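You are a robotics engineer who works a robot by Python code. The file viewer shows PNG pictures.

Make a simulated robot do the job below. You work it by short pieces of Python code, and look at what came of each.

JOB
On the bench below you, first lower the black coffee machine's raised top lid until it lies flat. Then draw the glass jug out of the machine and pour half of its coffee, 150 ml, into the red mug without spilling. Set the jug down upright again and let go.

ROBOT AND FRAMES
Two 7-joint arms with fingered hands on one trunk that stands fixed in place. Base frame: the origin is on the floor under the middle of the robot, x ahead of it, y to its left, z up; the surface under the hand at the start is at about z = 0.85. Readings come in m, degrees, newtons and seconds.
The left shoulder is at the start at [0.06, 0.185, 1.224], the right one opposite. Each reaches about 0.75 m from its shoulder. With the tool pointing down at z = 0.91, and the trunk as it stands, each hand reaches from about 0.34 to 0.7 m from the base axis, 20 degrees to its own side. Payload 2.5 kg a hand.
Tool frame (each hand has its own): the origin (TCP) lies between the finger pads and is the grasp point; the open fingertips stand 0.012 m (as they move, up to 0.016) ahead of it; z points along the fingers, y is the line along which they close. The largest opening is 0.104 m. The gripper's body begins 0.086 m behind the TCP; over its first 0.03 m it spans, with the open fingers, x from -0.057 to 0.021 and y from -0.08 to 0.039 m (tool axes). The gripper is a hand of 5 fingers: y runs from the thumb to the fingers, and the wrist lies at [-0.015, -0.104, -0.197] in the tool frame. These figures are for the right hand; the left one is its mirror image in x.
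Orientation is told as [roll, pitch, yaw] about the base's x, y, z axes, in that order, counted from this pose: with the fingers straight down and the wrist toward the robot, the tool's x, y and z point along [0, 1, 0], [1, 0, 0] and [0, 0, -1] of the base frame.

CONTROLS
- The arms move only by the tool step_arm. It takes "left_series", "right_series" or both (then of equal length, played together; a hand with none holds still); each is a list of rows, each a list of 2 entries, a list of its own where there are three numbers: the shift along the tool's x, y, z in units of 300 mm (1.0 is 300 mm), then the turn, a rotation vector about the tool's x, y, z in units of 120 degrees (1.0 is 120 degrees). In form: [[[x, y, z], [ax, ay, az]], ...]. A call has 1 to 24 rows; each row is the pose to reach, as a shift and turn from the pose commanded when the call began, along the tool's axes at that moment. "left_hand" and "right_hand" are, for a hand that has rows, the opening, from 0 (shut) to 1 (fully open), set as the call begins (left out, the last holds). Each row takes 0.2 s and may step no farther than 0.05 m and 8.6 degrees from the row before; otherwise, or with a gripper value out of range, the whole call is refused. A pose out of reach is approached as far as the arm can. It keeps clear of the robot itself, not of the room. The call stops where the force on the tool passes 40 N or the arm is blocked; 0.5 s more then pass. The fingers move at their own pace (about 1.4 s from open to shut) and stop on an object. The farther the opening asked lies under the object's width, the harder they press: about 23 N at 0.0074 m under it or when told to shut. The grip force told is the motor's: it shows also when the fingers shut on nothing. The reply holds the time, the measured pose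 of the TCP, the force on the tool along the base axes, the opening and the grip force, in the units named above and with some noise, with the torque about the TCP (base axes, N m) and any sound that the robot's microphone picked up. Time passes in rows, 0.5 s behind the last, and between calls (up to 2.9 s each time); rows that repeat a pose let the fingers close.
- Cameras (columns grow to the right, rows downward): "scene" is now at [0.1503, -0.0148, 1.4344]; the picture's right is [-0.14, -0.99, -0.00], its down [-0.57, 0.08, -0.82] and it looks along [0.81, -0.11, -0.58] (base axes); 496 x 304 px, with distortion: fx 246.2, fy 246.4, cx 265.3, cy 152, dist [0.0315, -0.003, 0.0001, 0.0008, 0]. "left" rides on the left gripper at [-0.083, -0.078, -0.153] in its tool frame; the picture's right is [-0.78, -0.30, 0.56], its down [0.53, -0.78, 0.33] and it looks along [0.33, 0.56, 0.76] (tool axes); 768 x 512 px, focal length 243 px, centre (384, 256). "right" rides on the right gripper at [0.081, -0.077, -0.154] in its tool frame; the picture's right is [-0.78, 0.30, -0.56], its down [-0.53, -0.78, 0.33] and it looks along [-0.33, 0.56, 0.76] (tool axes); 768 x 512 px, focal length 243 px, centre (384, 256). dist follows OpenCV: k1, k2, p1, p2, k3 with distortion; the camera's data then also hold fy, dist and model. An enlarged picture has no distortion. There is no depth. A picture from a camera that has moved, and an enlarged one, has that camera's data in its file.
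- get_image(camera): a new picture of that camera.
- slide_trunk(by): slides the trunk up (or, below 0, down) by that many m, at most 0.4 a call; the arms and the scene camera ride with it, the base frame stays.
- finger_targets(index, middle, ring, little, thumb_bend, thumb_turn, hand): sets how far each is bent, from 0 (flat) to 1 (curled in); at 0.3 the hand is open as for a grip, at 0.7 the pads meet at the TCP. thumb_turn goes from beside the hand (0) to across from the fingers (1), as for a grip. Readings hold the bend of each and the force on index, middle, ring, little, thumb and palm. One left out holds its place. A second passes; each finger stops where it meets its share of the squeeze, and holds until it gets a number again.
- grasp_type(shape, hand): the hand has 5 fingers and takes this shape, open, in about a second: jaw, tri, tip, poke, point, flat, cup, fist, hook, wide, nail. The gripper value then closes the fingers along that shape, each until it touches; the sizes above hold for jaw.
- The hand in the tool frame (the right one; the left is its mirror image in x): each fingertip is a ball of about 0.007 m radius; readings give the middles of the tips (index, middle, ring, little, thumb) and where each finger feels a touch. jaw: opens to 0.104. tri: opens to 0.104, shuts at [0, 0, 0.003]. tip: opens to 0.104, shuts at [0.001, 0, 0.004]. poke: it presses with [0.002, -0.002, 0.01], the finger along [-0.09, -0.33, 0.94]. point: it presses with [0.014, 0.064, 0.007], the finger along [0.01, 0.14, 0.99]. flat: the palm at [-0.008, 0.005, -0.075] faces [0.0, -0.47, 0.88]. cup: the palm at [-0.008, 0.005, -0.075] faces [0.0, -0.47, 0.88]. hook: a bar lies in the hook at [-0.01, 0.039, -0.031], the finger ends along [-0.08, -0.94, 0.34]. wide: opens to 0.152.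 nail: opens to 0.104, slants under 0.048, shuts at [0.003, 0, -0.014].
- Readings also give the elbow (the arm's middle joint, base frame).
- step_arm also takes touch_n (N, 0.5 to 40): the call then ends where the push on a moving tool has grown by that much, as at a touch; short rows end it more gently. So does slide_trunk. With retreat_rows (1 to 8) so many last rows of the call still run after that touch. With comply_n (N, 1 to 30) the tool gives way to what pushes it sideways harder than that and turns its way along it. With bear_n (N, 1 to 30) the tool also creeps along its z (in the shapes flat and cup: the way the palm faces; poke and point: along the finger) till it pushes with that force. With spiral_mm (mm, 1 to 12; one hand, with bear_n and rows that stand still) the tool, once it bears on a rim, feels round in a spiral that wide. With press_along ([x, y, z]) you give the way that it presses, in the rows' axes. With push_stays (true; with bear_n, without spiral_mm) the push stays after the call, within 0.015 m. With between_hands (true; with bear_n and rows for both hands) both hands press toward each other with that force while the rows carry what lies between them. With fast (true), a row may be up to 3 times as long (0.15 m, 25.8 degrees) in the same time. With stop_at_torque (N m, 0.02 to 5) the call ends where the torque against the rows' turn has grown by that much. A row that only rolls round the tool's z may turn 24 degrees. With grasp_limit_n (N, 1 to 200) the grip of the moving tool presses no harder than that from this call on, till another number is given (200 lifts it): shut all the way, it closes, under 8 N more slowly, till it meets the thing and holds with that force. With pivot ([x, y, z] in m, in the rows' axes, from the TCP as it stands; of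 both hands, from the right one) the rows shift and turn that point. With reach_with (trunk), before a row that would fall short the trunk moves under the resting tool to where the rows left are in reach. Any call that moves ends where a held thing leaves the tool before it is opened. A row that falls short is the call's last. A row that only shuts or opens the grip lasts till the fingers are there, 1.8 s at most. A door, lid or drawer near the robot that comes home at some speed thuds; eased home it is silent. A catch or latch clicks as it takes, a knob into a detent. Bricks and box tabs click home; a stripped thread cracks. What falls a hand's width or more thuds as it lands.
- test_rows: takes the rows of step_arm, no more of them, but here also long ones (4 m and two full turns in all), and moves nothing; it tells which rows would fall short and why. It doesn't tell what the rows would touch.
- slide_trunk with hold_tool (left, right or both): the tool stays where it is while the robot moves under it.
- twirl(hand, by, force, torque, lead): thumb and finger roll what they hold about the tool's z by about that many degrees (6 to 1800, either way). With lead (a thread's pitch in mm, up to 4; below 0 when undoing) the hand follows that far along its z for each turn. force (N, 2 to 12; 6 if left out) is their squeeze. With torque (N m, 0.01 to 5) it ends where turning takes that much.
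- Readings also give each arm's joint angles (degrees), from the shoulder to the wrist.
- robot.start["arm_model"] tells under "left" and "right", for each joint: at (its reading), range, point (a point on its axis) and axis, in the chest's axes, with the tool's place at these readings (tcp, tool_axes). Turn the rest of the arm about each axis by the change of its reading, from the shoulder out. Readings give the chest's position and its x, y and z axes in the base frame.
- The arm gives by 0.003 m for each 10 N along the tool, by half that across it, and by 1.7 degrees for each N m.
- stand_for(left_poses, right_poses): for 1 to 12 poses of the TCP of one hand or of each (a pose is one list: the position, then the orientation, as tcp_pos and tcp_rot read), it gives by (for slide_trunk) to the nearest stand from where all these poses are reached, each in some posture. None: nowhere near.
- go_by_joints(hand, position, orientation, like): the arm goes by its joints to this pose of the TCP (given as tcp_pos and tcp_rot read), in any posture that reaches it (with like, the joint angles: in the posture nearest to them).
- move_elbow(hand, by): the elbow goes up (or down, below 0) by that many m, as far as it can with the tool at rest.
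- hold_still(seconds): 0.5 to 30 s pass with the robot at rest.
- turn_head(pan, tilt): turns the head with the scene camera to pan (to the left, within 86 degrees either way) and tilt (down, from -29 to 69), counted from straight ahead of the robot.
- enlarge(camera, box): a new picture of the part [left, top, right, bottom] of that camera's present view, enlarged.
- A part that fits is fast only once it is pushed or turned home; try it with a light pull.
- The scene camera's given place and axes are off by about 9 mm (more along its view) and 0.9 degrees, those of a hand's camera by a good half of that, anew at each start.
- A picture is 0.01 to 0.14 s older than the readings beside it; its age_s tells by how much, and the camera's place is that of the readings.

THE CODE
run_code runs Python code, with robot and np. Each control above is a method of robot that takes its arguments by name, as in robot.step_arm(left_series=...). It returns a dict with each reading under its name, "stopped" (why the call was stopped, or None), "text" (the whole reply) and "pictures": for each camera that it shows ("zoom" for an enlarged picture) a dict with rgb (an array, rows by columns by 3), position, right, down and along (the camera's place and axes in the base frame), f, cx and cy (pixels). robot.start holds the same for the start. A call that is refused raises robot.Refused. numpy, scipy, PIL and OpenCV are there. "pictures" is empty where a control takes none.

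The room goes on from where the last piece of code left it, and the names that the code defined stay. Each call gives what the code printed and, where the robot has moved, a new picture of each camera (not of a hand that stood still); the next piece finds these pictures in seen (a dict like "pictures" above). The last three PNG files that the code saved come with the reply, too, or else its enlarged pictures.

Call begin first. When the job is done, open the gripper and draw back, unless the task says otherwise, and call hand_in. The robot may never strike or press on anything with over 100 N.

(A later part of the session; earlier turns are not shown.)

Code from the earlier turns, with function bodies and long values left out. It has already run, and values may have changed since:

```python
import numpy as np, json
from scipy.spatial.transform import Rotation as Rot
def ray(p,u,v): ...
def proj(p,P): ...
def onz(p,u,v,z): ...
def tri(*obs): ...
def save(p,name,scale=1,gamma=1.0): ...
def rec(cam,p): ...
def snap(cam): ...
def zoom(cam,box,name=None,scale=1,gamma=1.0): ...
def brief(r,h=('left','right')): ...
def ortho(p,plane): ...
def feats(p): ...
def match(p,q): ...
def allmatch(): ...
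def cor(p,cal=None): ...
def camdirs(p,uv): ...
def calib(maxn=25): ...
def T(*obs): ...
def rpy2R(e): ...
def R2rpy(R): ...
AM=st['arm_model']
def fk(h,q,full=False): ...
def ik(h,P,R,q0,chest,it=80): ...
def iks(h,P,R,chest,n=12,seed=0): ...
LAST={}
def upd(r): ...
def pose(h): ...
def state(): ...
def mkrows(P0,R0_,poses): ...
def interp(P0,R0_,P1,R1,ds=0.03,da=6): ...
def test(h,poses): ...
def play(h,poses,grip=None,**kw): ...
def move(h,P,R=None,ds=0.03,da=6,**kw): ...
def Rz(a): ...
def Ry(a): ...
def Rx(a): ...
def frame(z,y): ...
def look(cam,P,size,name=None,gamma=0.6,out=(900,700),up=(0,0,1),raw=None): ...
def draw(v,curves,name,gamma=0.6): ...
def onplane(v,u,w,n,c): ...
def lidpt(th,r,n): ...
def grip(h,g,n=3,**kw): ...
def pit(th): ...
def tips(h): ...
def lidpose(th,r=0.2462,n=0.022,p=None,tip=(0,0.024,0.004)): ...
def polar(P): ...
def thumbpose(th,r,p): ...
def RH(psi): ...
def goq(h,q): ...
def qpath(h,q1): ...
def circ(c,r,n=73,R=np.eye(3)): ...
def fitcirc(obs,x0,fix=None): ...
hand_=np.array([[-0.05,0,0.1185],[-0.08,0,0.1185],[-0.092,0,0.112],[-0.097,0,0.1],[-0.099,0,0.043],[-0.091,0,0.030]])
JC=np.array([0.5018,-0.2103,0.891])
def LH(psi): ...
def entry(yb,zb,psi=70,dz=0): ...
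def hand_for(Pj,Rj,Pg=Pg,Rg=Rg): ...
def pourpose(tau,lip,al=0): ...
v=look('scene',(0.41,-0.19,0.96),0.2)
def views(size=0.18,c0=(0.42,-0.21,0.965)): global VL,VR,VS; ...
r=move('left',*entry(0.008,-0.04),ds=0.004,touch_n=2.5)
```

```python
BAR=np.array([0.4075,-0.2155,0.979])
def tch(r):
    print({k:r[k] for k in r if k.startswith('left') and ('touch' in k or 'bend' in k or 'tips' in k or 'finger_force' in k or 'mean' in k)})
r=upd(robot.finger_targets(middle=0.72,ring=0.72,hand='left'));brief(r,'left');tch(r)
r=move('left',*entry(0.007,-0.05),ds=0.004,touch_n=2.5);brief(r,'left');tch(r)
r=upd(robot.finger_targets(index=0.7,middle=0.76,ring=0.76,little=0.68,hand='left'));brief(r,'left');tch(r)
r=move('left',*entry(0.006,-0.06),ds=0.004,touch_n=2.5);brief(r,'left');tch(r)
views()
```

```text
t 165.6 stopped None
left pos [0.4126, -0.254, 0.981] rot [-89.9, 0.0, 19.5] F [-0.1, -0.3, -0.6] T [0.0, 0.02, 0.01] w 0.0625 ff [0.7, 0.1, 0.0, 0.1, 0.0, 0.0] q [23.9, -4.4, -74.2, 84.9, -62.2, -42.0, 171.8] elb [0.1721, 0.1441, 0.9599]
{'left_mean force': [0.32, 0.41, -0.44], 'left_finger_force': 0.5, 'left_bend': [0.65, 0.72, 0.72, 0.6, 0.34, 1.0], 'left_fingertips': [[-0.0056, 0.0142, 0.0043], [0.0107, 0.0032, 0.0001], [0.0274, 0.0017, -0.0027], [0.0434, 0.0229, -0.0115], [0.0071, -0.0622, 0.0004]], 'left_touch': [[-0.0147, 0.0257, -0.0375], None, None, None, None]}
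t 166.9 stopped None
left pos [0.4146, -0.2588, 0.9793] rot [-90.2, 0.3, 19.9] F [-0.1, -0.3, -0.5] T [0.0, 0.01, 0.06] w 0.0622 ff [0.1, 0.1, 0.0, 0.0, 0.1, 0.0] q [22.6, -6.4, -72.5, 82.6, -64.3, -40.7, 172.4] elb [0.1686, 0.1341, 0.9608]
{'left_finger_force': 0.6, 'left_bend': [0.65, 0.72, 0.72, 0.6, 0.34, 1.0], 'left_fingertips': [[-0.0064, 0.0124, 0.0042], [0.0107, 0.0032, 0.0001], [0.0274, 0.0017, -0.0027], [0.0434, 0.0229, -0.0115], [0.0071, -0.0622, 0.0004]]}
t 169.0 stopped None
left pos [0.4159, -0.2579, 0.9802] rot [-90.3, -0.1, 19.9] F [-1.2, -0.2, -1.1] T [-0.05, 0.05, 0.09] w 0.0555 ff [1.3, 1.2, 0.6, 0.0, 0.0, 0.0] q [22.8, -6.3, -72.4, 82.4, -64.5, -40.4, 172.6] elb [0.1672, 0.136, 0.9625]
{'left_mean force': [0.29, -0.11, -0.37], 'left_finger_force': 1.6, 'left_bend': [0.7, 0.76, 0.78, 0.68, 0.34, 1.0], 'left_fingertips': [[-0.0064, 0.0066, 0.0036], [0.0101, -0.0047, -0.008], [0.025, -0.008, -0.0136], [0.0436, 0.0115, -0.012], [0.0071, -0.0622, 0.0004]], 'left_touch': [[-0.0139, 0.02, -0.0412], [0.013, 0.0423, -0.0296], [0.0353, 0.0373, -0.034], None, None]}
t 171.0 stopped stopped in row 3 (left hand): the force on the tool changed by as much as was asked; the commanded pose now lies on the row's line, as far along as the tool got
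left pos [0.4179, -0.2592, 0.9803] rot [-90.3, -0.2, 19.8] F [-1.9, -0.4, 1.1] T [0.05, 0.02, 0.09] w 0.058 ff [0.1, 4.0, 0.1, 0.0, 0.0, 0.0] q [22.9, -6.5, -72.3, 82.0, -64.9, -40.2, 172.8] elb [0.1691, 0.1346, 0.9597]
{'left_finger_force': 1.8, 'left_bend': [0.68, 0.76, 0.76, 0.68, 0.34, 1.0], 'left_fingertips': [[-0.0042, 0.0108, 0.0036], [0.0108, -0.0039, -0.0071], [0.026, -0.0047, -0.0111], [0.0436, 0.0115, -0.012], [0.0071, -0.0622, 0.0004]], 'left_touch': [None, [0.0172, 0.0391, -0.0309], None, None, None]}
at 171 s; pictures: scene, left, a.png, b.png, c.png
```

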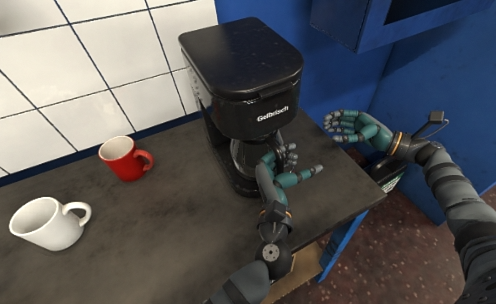

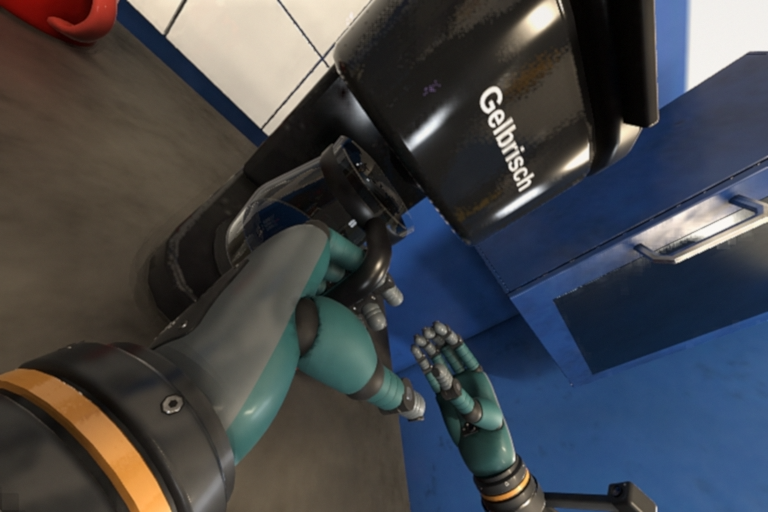

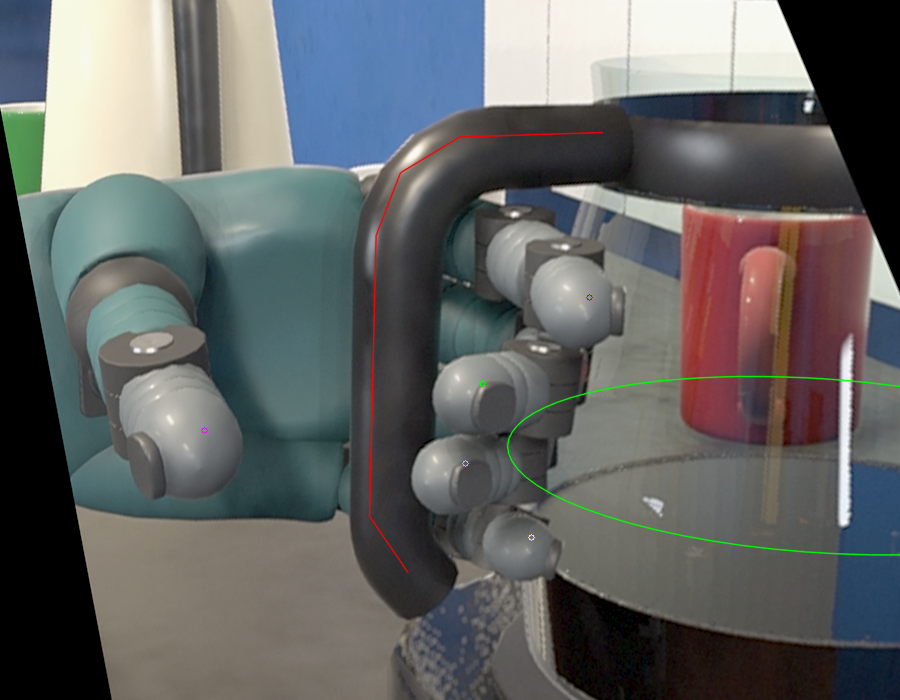

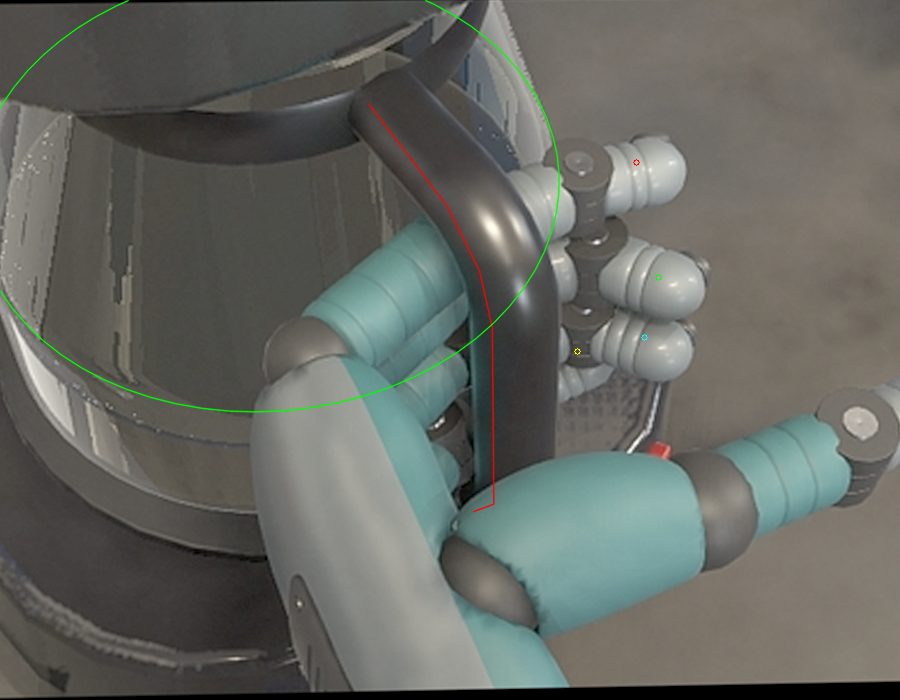

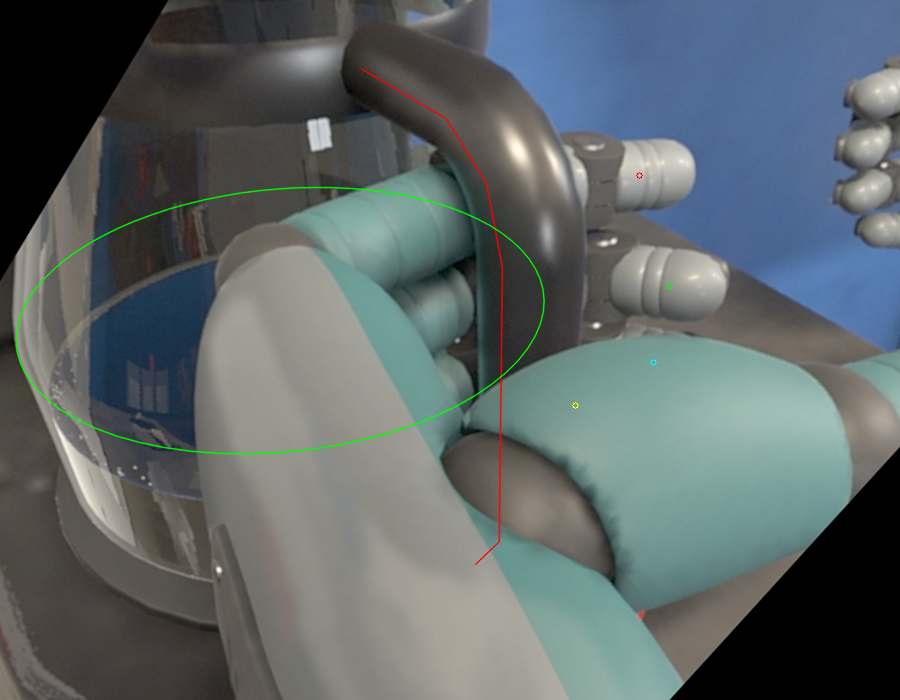

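```python
def vline(*obs):
    A=[];b=[]
    for v,u,w in obs:
        o,d=ray(v,u,w);n=np.array([-d[1],d[0]]);n/=np.linalg.norm(n);A.append(n);b.append(n@o[:2])
    A=np.array(A);b=np.array(b);x=np.linalg.lstsq(A,b,rcond=None)[0];return x,A@x-b
x,e=vline((VR,395,380),(VS,516,400),(VL,530,320));print(x,e)
P,R=pose('left');print('bar in tool',R.T@(np.r_[x,P[2]]-P))
r=upd(robot.move_elbow(hand='left',by=-0.012));brief(r,'left');tch(r)
print(r['text'])
```

```text
[ 0.4065 -0.2174] [ 0. -0.  0.]
bar in tool [-0.0002  0.0034 -0.0432]
t 171.8 stopped None
left pos [0.4182, -0.2603, 0.9781] rot [-90.1, 0.1, 20.0] F [0.1, -1.1, -0.5] T [-0.08, 0.09, 0.02] w 0.0551 ff [1.9, 1.8, 1.3, 0.1, 0.0, 0.1] q [22.8, -6.5, -72.3, 81.9, -64.7, -40.2, 172.8] elb [0.1691, 0.1346, 0.9597]
{'left_finger_force': 2.6, 'left_bend': [0.7, 0.76, 0.76, 0.68, 0.34, 1.0], 'left_fingertips': [[-0.0073, 0.0061, 0.004], [0.0104, -0.0059, -0.0066], [0.0248, -0.0062, -0.0109], [0.0436, 0.0115, -0.012], [0.0071, -0.0622, 0.0004]], 'left_touch': [[-0.0152, 0.0193, -0.041], [0.0119, 0.0423, -0.0295], [0.0302, 0.0383, -0.0345], None, None]}
clock: 171.8
left_tcp_pos: [0.4182, -0.2603, 0.9781]
left_tcp_rot: [-90.1, 0.1, 20.0]
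left_wrist_force: [0.1, -1.1, -0.5]
left_ft_torque: [-0.08, 0.09, 0.02]
left_grip_width: 0.0551
left_finger_force: 2.6
left_shape: fingers
left_bend: [0.7, 0.76, 0.76, 0.68, 0.34, 1.0]
left_finger forces: [1.9, 1.8, 1.3, 0.1, 0.0, 0.1]
left_fingertips: [[-0.0073, 0.0061, 0.004], [0.0104, -0.0059, -0.0066], [0.0248, -0.0062, -0.0109], [0.0436, 0.0115, -0.012], [0.0071, -0.0622, 0.0004]]
left_touch: [[-0.0152, 0.0193, -0.041], [0.0119, 0.0423, -0.0295], [0.0302, 0.0383, -0.0345], -, -]
left_joint angles: [22.8, -6.5, -72.3, 81.9, -64.7, -40.2, 172.8]
left_elbow: [0.1691, 0.1346, 0.9597]
right_tcp_pos: [0.4507, -0.39, 0.9541]
right_tcp_rot: [90.1, 0.1, -20.1]
right_wrist_force: [-0.2, 0.1, -1.0]
right_ft_torque: [0.0, 0.02, -0.01]
right_grip_width: 0.0515
right_finger_force: 0.1
right_shape: jaw
right_bend: [0.5, 0.5, 0.5, 0.5, 0.5, 1.0]
right_finger forces: [0.0, 0.1, 0.1, 0.0, 0.1, 0.0]
right_fingertips: [[0.0064, 0.0329, 0.0039], [-0.0109, 0.0334, 0.0043], [-0.0281, 0.034, -0.0006], [-0.0428, 0.0364, -0.0122], [0.0003, -0.0344, 0.0032]]
right_joint angles: [5.6, 44.3, 15.7, 50.3, 136.2, -71.3, -14.5]
right_elbow: [0.097, -0.3757, 1.0171]
trunk travel left (down, up): [-0.759, 0.091]
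chest position: [0.0048, -0.0048, 1.2037]
chest axes: [[1.0, 0.0001, -0.0025], [-0.0001, 1.0, 0.003], [0.0025, -0.003, 1.0]]
head pan, tilt: [-27.9, 50.0]
at 172 s; pictures: scene, left
```

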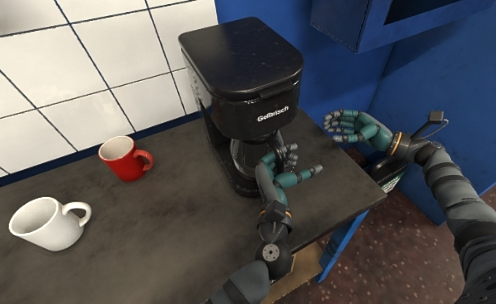

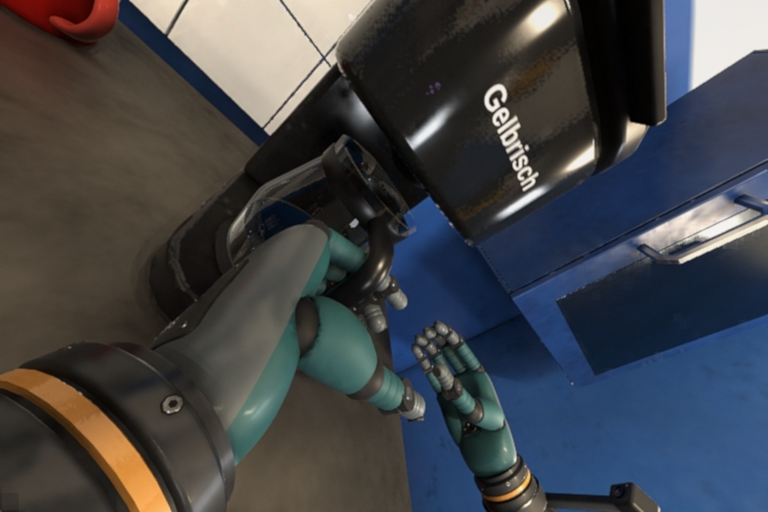

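```python
P,R=pose('left')
for d in ([0.004,-0.012,0],[0,0,0.01],[-0.02,0.02,0.006]):
    print(d,test('left',[(P+np.array(d),R)]).split('\n')[0])
for a in (5,-5):
    print('yaw',a,test('left',[(P,Rz(a)@R)]).split('\n')[0])
    print('pitch',a,test('left',[(P,Ry(a)@R)]).split('\n')[0])
# self-motion families
def family(h,P,R,q0,chest,n=10,step=5):
    out=[];lo,hi=np.array(AM[h]['range']).T
    for sg in (1,-1):
        q=np.array(q0,float);prev=None
        for k in range(n):
            for it in range(25):
                p,r,pts,ax=fk(h,q,True);e=np.r_[P-chest-p,0.3*Rot.from_matrix(R@r.T).as_rotvec()]
                J=np.vstack([np.cross(ax,p-pts).T,0.3*ax.T]);q=q+np.degrees(J.T@np.linalg.solve(J@J.T+1e-5*np.eye(6),e))
            out.append((sg*k,q.copy(),pts[3]+chest))
            nv=np.linalg.svd(J)[2][-1]
            if prev is None: nv*=sg*np.sign(nv[0])
            elif nv@prev<0: nv=-nv
            prev=nv;q=q+step*nv
    return sorted(out,key=lambda o:o[0])
for cz in (1.12,1.2,1.28):
    print(cz)
    for k,q,el in family('left',P+[0.004,-0.014,0],R,LAST['left_joint angles'],np.array([0.003,-0.002,cz]),4,12): print('  ',k,q.round(0),el)
```

```text
[0.004, -0.012, 0] left hand would fall short: row 1 (row 1: the arm would meet the robot's body; short by 0.013 m and 0.0 degrees; another posture of the arm reaches the last pose; with reach_with the robot looks for a place from which the rows are in reach)
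[0, 0, 0.01] every row is in reach
[-0.02, 0.02, 0.006] every row is in reach
yaw 5 left hand would fall short: row 1 (row 1: the arm would meet the robot's body; short by 0.0 m and 5.0 degrees; the last pose is in reach with the trunk moved by -0.15 m; with reach_with the robot looks for a place from which the rows are in reach)
pitch 5 every row is in reach
yaw -5 every row is in reach
pitch -5 left hand would fall short: row 1 (row 1: the arm would meet the robot's body; short by 0.0 m and 5.0 degrees; the last pose is in reach with the trunk moved by -0.05 m; with reach_with the robot looks for a place from which the rows are in reach)
1.12
   -3 [ 10. -21. -53.  91. -48. -31. 129.] [0.1138 0.0706 0.8799]
   -2 [ 15. -18. -57.  91. -49. -35. 137.] [0.1358 0.0848 0.8795]
   -1 [ 20. -15. -62.  91. -48. -40. 144.] [0.1595 0.098  0.883 ]
   0 [ 26. -12. -68.  91. -47. -45. 151.] [0.1837 0.1095 0.8905]
   0 [ 26. -12. -68.  91. -47. -45. 151.] [0.1837 0.1095 0.8905]
   1 [ 33. -10. -73.  91. -45. -50. 157.] [0.2075 0.1188 0.902 ]
   2 [ 39.  -8. -79.  91. -42. -55. 163.] [0.2302 0.1256 0.9171]
   3 [ 45.  -7. -85.  91. -39. -59. 169.] [0.2511 0.1295 0.9353]
1.2
   -3 [  8. -18. -53.  77. -78. -22. 162.] [0.1088 0.0839 0.953 ]
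   -2 [ 13. -15. -59.  77. -74. -28. 166.] [0.13   0.0973 0.953 ]
   -1 [ 19. -12. -66.  77. -69. -34. 170.] [0.1519 0.1086 0.9564]
   0 [ 24. -10. -72.  77. -65. -40. 174.] [0.1739 0.1174 0.9632]
   0 [ 24. -10. -72.  77. -65. -40. 174.] [0.1739 0.1174 0.9632]
   1 [ 30.  -9. -79.  77. -61. -45. 178.] [0.1956 0.1235 0.9731]
   2 [ 36.  -8. -85.  77. -56. -50. 182.] [0.2162 0.1268 0.9858]
   3 [ 41.  -8. -92.  77. -52. -55. 187.] [0.2352 0.1273 1.0009]
1.28
   -3 [  13.  -19.  -56.   55. -115.  -28.  208.] [0.1262 0.0822 1.0378]
   -2 [  16.  -17.  -62.   55. -106.  -31.  206.] [0.1381 0.089  1.0385]
   -1 [ 19. -15. -68.  55. -98. -35. 204.] [0.1513 0.095  1.0408]
   0 [ 23. -14. -75.  55. -90. -39. 204.] [0.1656 0.0998 1.045 ]
   0 [ 23. -14. -75.  55. -90. -39. 204.] [0.1656 0.0998 1.045 ]
   1 [ 27. -13. -82.  55. -82. -43. 204.] [0.1804 0.103  1.051 ]
   2 [ 31. -13. -89.  55. -75. -47. 205.] [0.195  0.1043 1.0588]
   3 [ 35. -13. -97.  55. -68. -52. 207.] [0.209  0.1035 1.0683]
at 172 s; pictures: scene
```

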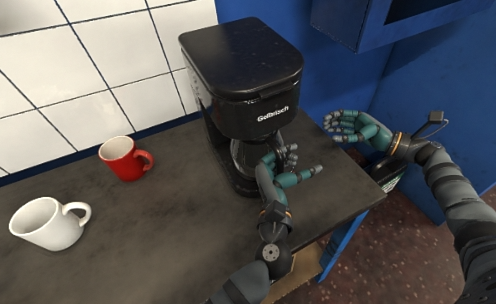

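```python
r=upd(robot.slide_trunk(by=-0.05,hold_tool='both'));brief(r);tch(r);chest=np.array(r['chest position']);print(chest)
P,R=pose('left')
for d in ([0.004,-0.014,0],[0,0,0.01],[-0.02,0.02,0.006]):
    print(d,test('left',[(P+np.array(d),R)]).split('\n')[0])
for a in (5,-5):
    print('yaw',a,test('left',[(P,Rz(a)@R)]).split('\n')[0])
    print('pitch',a,test('left',[(P,Ry(a)@R)]).split('\n')[0])
views()
```

```text
t 173.3 stopped None
left pos [0.4157, -0.2594, 0.9782] rot [-90.3, -0.2, 19.7] F [0.5, 0.6, -0.2] T [0.0, 0.02, 0.0] w 0.0575 ff [0.3, 0.1, 0.0, 0.0, 0.0, 0.1] q [24.8, -6.8, -70.5, 90.8, -53.0, -43.7, 159.1] elb [0.1802, 0.1349, 0.9158]
right pos [0.4504, -0.3898, 0.9546] rot [90.1, 0.1, -20.1] F [-0.3, -0.6, 0.7] T [0.05, 0.02, 0.0] w 0.0515 ff [0.1, 0.0, 0.0, 0.1, 0.1, 0.0] q [-0.9, 48.0, 19.5, 63.3, 137.6, -65.4, -5.8] elb [0.0765, -0.3901, 0.9797]
{'left_finger_force': 0.1, 'left_bend': [0.68, 0.76, 0.76, 0.68, 0.34, 1.0], 'left_fingertips': [[-0.0052, 0.0091, 0.0047], [0.0105, -0.0051, -0.0079], [0.0246, -0.0051, -0.0107], [0.0432, 0.0132, -0.0117], [0.0071, -0.0622, 0.0004]]}
[ 0.0029 -0.0025  1.1567]
[0.004, -0.014, 0] every row is in reach
[0, 0, 0.01] every row is in reach
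[-0.02, 0.02, 0.006] every row is in reach
yaw 5 every row is in reach
pitch 5 every row is in reach
yaw -5 every row is in reach
pitch -5 every row is in reach
at 173 s; pictures: scene, a.png, b.png, c.png
```

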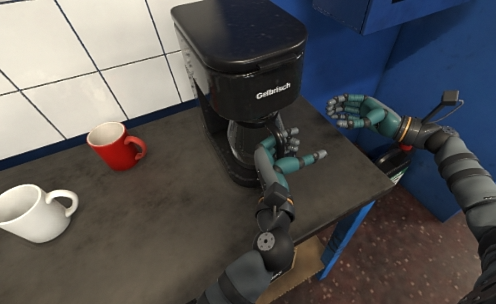

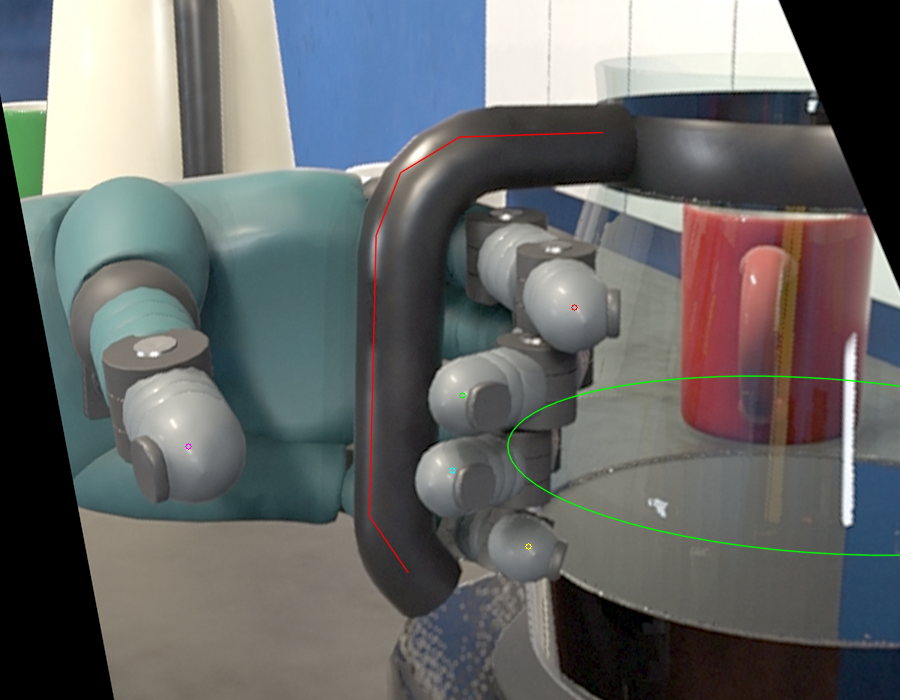

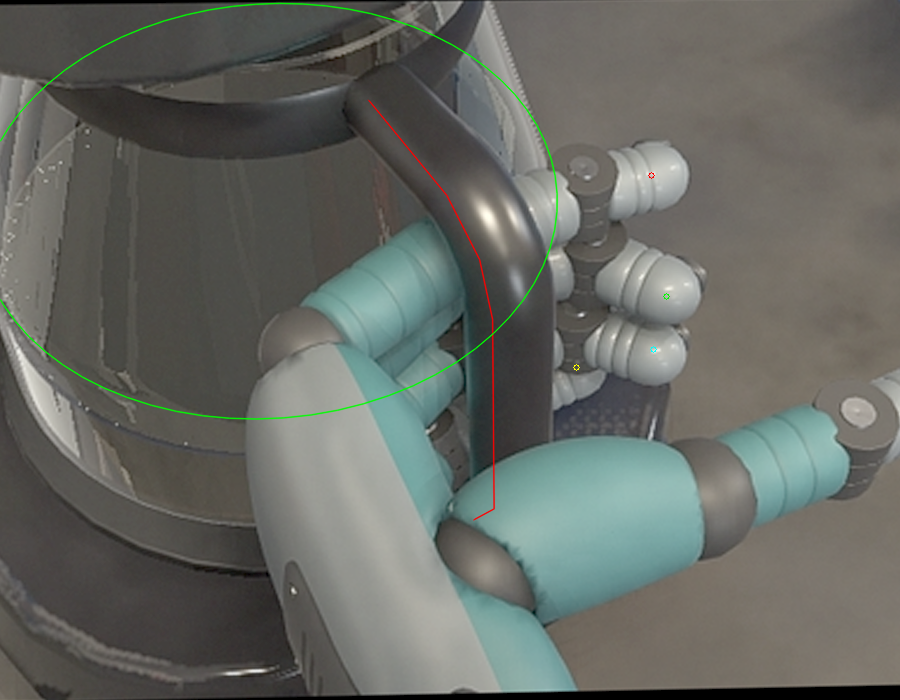

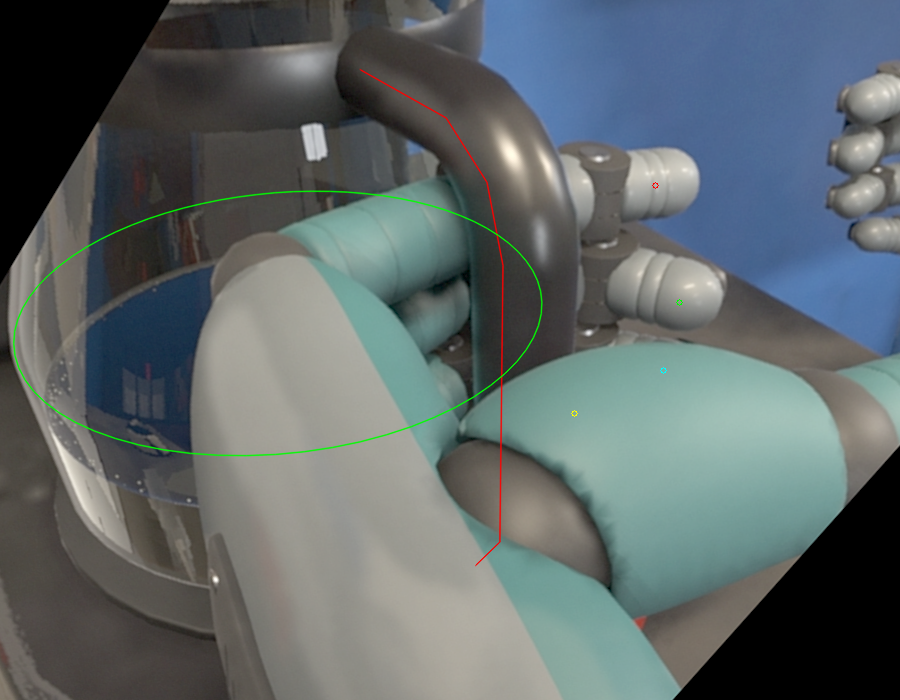

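```python
BAR=np.array([0.407,-0.2165,0.978])
r=upd(robot.finger_targets(middle=0.83,ring=0.81,hand='left'));brief(r,'left');tch(r)
r=move('left',*entry(0.004,-0.052),ds=0.003,touch_n=3);brief(r,'left');tch(r)
r=move('left',*entry(0.004,-0.059),ds=0.003,touch_n=3);brief(r,'left');tch(r)
views()
```

```text
t 175.4 stopped None
left pos [0.419, -0.2597, 0.9793] rot [-90.2, -0.2, 19.7] F [0.4, 1.0, -0.5] T [-0.06, 0.02, -0.03] w 0.0563 ff [0.1, 0.1, 0.0, 0.0, 0.0, 0.1] q [24.9, -6.8, -70.4, 90.6, -53.0, -43.5, 159.2] elb [0.1799, 0.1325, 0.9193]
{'left_mean force': [0.76, -0.05, -0.78], 'left_finger_force': 0.4, 'left_bend': [0.7, 0.83, 0.81, 0.68, 0.34, 1.0], 'left_fingertips': [[-0.0072, 0.0082, 0.0044], [0.0089, -0.0117, -0.0229], [0.026, -0.0112, -0.0219], [0.0432, 0.0132, -0.0117], [0.0071, -0.0622, 0.0004]]}
t 176.4 stopped None
left pos [0.4214, -0.2662, 0.9764] rot [-89.8, 0.1, 20.4] F [0.3, 0.1, 1.0] T [0.09, -0.03, -0.01] w 0.0561 ff [0.0, 0.0, 0.1, 0.9, 0.0, 0.1] q [29.4, -7.3, -74.4, 88.8, -51.1, -47.9, 162.7] elb [0.1965, 0.1308, 0.9247]
{'left_finger_force': 0.7, 'left_bend': [0.69, 0.83, 0.81, 0.68, 0.34, 1.0], 'left_fingertips': [[-0.0059, 0.0067, 0.0037], [0.0089, -0.0117, -0.0229], [0.026, -0.0112, -0.0219], [0.044, 0.012, -0.012], [0.0071, -0.0622, 0.0004]], 'left_touch': [None, None, None, [0.0531, 0.0197, -0.0506], None]}
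t 177.5 stopped None
left pos [0.4221, -0.2733, 0.9776] rot [-90.1, 0.0, 20.0] F [1.0, 0.1, 0.2] T [0.02, -0.06, -0.05] w 0.0561 ff [0.0, 0.0, 0.0, 1.1, 0.0, 0.0] q [33.7, -7.6, -78.3, 86.8, -49.9, -50.2, 167.2] elb [0.2106, 0.1268, 0.9352]
{'left_finger_force': 0.2, 'left_bend': [0.69, 0.83, 0.81, 0.66, 0.34, 1.0], 'left_fingertips': [[-0.0059, 0.0067, 0.0037], [0.0089, -0.0117, -0.0229], [0.026, -0.0112, -0.0219], [0.0439, 0.0144, -0.011], [0.0071, -0.0622, 0.0004]], 'left_touch': [None, None, None, [0.0531, 0.017, -0.0559], None]}
at 178 s; pictures: scene, left, a.png, b.png, c.png
```

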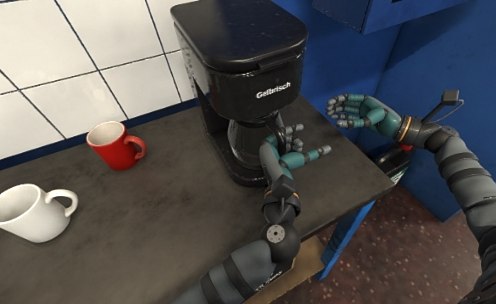

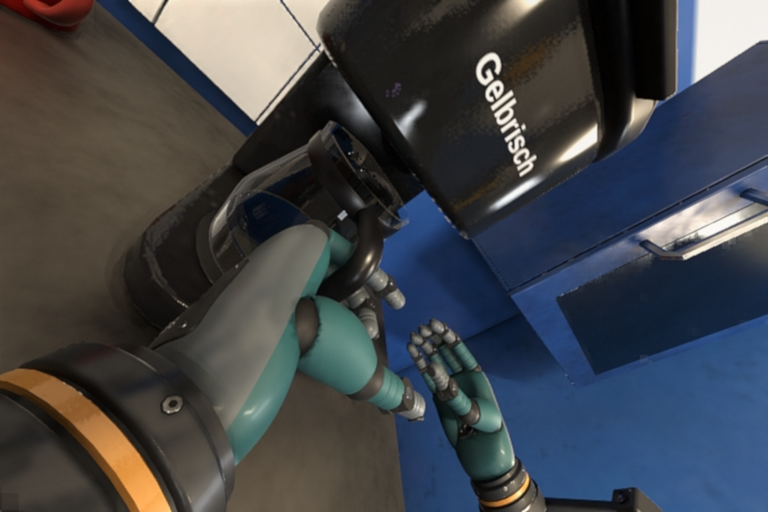

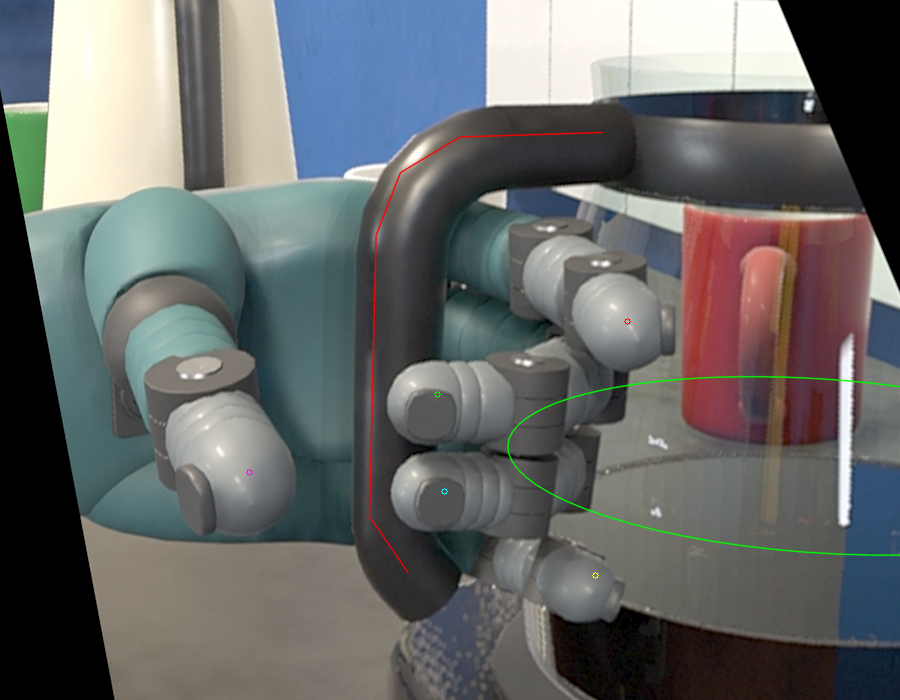

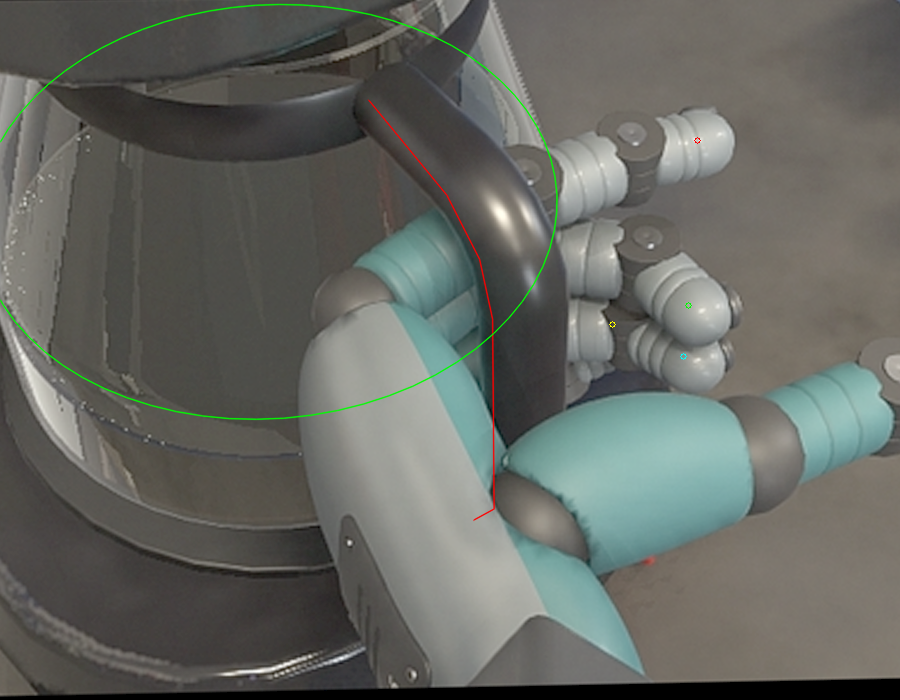

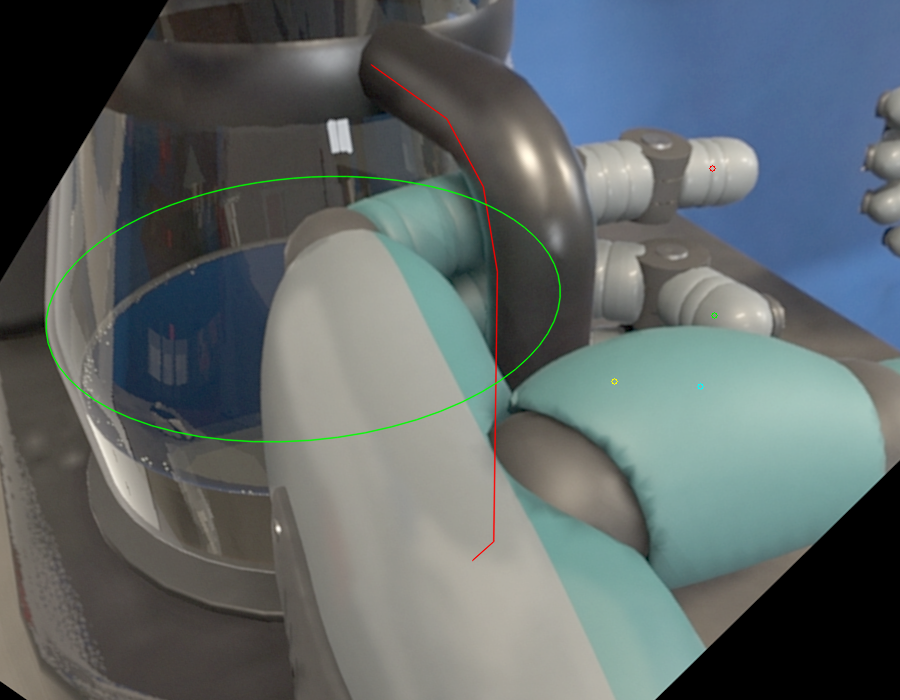

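```python
P,R=pose('left')
r=move('left',P+[-0.001,0,0.002],R,ds=0.001)
r=upd(robot.finger_targets(index=0.86,middle=0.88,ring=0.87,little=0.85,hand='left'));brief(r,'left');tch(r)
r=upd(robot.finger_targets(index=1,middle=1,ring=1,little=1,hand='left'));brief(r,'left');tch(r)
r=upd(robot.hold_still(seconds=1));brief(r,'left');tch(r)
views()
```

```text
t 179.9 stopped None
left pos [0.4224, -0.2726, 0.981] rot [-90.2, -0.2, 19.8] F [1.7, -0.2, -0.3] T [-0.06, -0.07, -0.09] w 0.0483 ff [0.3, 0.1, 0.0, 1.8, 0.0, 0.0] q [36.8, -7.0, -81.0, 87.3, -48.1, -52.5, 169.6] elb [0.2264, 0.1308, 0.9417]
{'left_mean force': [1.28, 0.04, -0.73], 'left_finger_force': 1.1, 'left_bend': [0.73, 0.88, 0.87, 0.81, 0.34, 1.0], 'left_fingertips': [[-0.0057, -0.0005, 0.0005], [0.0091, -0.0141, -0.034], [0.024, -0.0183, -0.0373], [0.035, -0.0151, -0.028], [0.0071, -0.0622, 0.0004]], 'left_touch': [None, None, None, [0.0448, 0.0095, -0.0566], None]}
t 181.2 stopped None
left pos [0.4216, -0.273, 0.9811] rot [-90.2, -0.2, 19.8] F [0.2, -1.1, -0.8] T [-0.02, -0.09, -0.02] w 0.0381 ff [0.0, 3.3, 0.0, 2.9, 0.0, 0.0] q [36.8, -7.1, -81.1, 87.3, -48.2, -52.6, 169.6] elb [0.2198, 0.1326, 0.9427]
{'left_mean force': [1.6, 0.04, -1.0], 'left_finger_force': 3.2, 'left_bend': [0.79, 0.97, 0.96, 0.88, 0.34, 1.0], 'left_fingertips': [[-0.0052, -0.0122, -0.0108], [0.0094, -0.0126, -0.053], [0.0242, -0.0161, -0.057], [0.0308, -0.0236, -0.0414], [0.0071, -0.0622, 0.0004]], 'left_touch': [None, [0.0099, -0.0085, -0.0559], None, [0.0452, 0.0064, -0.0584], None]}
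t 182.2 stopped None
left pos [0.4206, -0.2733, 0.9812] rot [-89.9, -0.3, 20.3] F [-1.4, -0.8, 0.8] T [0.23, -0.17, 0.18] w 0.0362 ff [0.3, 6.7, 8.4, 10.9, 0.0, 0.1] q [36.8, -7.2, -81.1, 87.2, -48.1, -53.1, 169.0] elb [0.2193, 0.1297, 0.9416]
{'left_mean force': [-1.21, -0.21, -0.16], 'left_finger_force': 12.3, 'left_bend': [0.83, 0.99, 0.99, 0.88, 0.33, 1.0], 'left_fingertips': [[-0.0044, -0.0171, -0.0208], [0.0099, -0.0094, -0.0551], [0.0251, -0.0122, -0.061], [0.0309, -0.0227, -0.0413], [0.0071, -0.0622, 0.0004]], 'left_touch': [[-0.0179, 0.0246, -0.0561], [0.01, -0.0055, -0.0581], [0.0253, -0.0074, -0.0619], [0.0456, 0.0082, -0.061], None]}
at 182 s; pictures: scene, left, a.png, b.png, c.png
```

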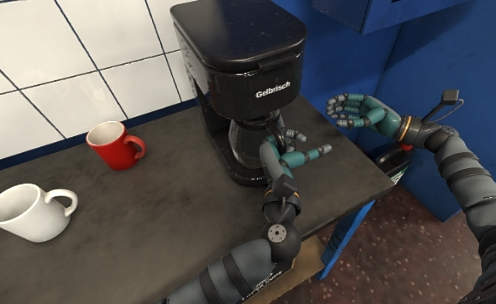

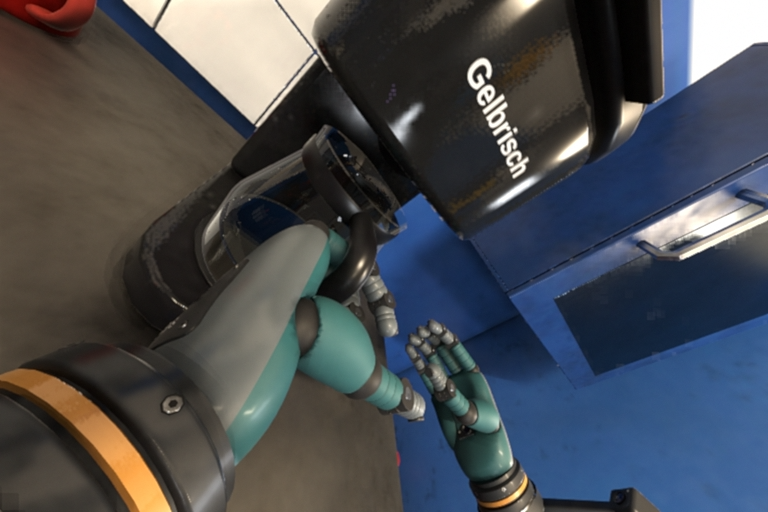

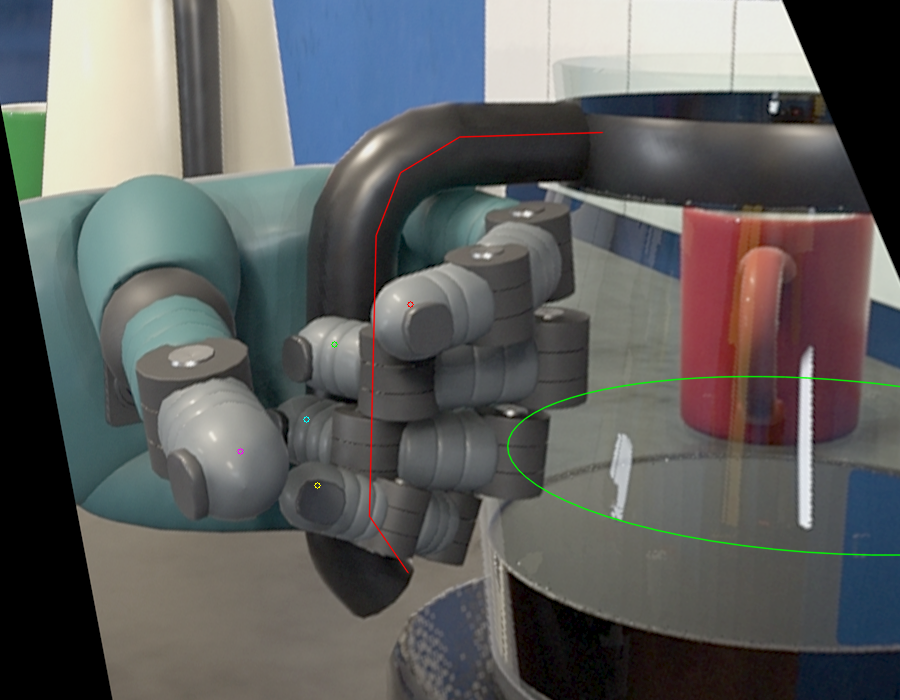

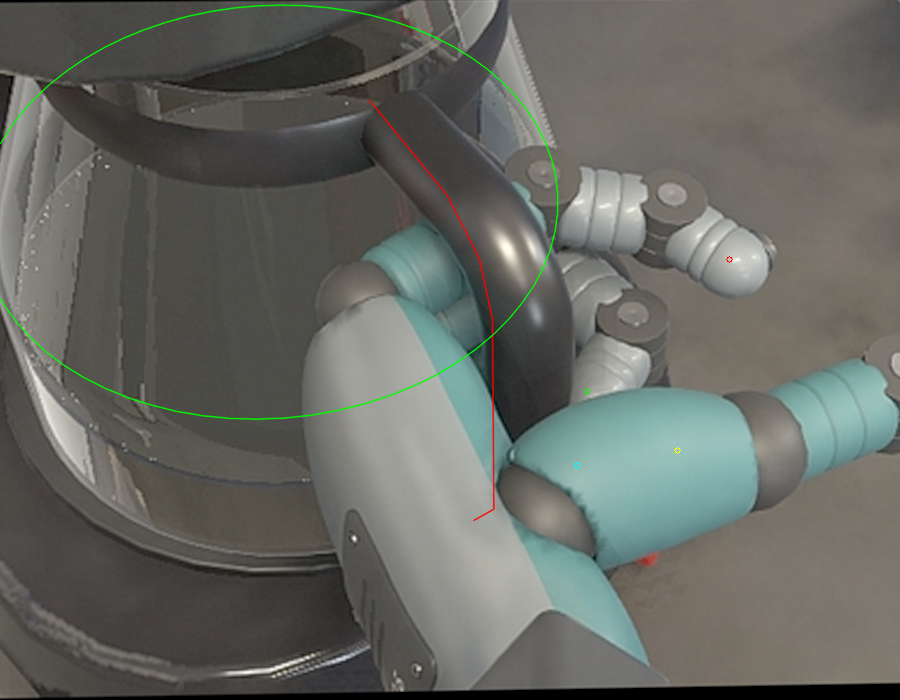

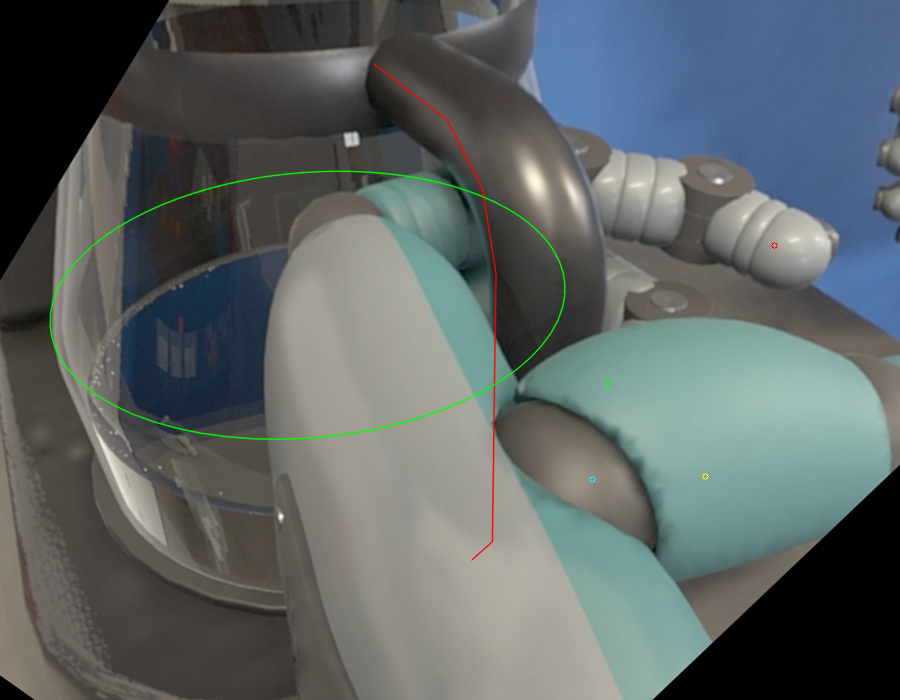

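```python
r=upd(robot.hold_still(seconds=4));brief(r,'left');tch(r)
P,R=pose('left');Pg0,Rg0=P.copy(),R.copy()
r=move('left',P+[0,0,0.005],R,ds=0.001);brief(r,'left');tch(r)
r=upd(robot.hold_still(seconds=2));brief(r,'left');tch(r)
VR=look('right',(0.465,-0.21,0.955),0.26,'a.png')
VS=look('scene',(0.44,-0.21,0.96),0.22,'b.png')
```

```text
t 186.2 stopped None
left pos [0.4217, -0.274, 0.982] rot [-89.9, -0.7, 20.2] F [0.4, 0.4, 1.0] T [0.31, -0.41, 0.03] w 0.0483 ff [1.7, 8.8, 12.6, 17.9, 0.0, 0.0] q [37.0, -7.1, -81.1, 87.3, -48.1, -52.9, 168.9] elb [0.2236, 0.1289, 0.9456]
{'left_mean force': [-1.72, -0.16, 1.08], 'left_finger_force': 20.8, 'left_bend': [0.92, 0.99, 0.99, 0.88, 0.33, 1.0], 'left_fingertips': [[0.0002, -0.0163, -0.0417], [0.0079, -0.008, -0.0574], [0.0225, -0.0098, -0.0625], [0.029, -0.0225, -0.041], [0.0071, -0.0622, 0.0004]], 'left_touch': [[-0.0187, 0.0252, -0.0581], [0.0083, -0.0047, -0.0569], [0.0222, -0.0063, -0.063], [0.045, 0.0086, -0.0615], None]}
t 187.9 stopped None
left pos [0.422, -0.2714, 0.9836] rot [-90.1, -0.2, 19.9] F [1.5, 1.5, -3.0] T [0.05, -0.12, -0.02] w 0.0486 ff [15.1, 10.2, 9.9, 17.9, 0.0, 0.0] q [37.1, -7.0, -80.7, 88.2, -47.2, -53.0, 168.3] elb [0.2238, 0.136, 0.9446]
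{'left_finger_force': 26.3, 'left_bend': [0.92, 1.0, 1.0, 0.88, 0.33, 1.0], 'left_fingertips': [[0.0002, -0.0163, -0.0417], [0.011, -0.0081, -0.0581], [0.0266, -0.0094, -0.0634], [0.0304, -0.0234, -0.042], [0.0071, -0.0622, 0.0004]], 'left_touch': [[-0.018, 0.0266, -0.0586], [0.0109, -0.0032, -0.06], [0.0264, -0.0063, -0.0627], [0.0449, 0.0094, -0.0638], None]}
t 189.9 stopped None
left pos [0.4218, -0.2742, 0.9868] rot [-90.1, -0.5, 19.7] F [0.1, 0.4, -2.1] T [0.13, -0.28, 0.02] w 0.0482 ff [6.6, 7.0, 11.1, 16.8, 0.1, 0.1] q [37.2, -7.0, -80.8, 88.1, -47.4, -53.0, 168.2] elb [0.22, 0.1335, 0.9445]
{'left_mean force': [0.95, 0.7, -1.31], 'left_finger_force': 20.4, 'left_bend': [0.92, 0.99, 1.0, 0.88, 0.33, 1.0], 'left_fingertips': [[0.0002, -0.0163, -0.0417], [0.0104, -0.0065, -0.057], [0.0237, -0.0094, -0.0629], [0.0289, -0.0234, -0.0434], [0.0071, -0.0622, 0.0004]], 'left_touch': [[-0.0181, 0.0254, -0.0594], [0.0109, -0.0028, -0.0597], [0.0243, -0.0068, -0.0624], [0.0451, 0.009, -0.0615], None]}
at 190 s; pictures: scene, left, a.png, b.png
```

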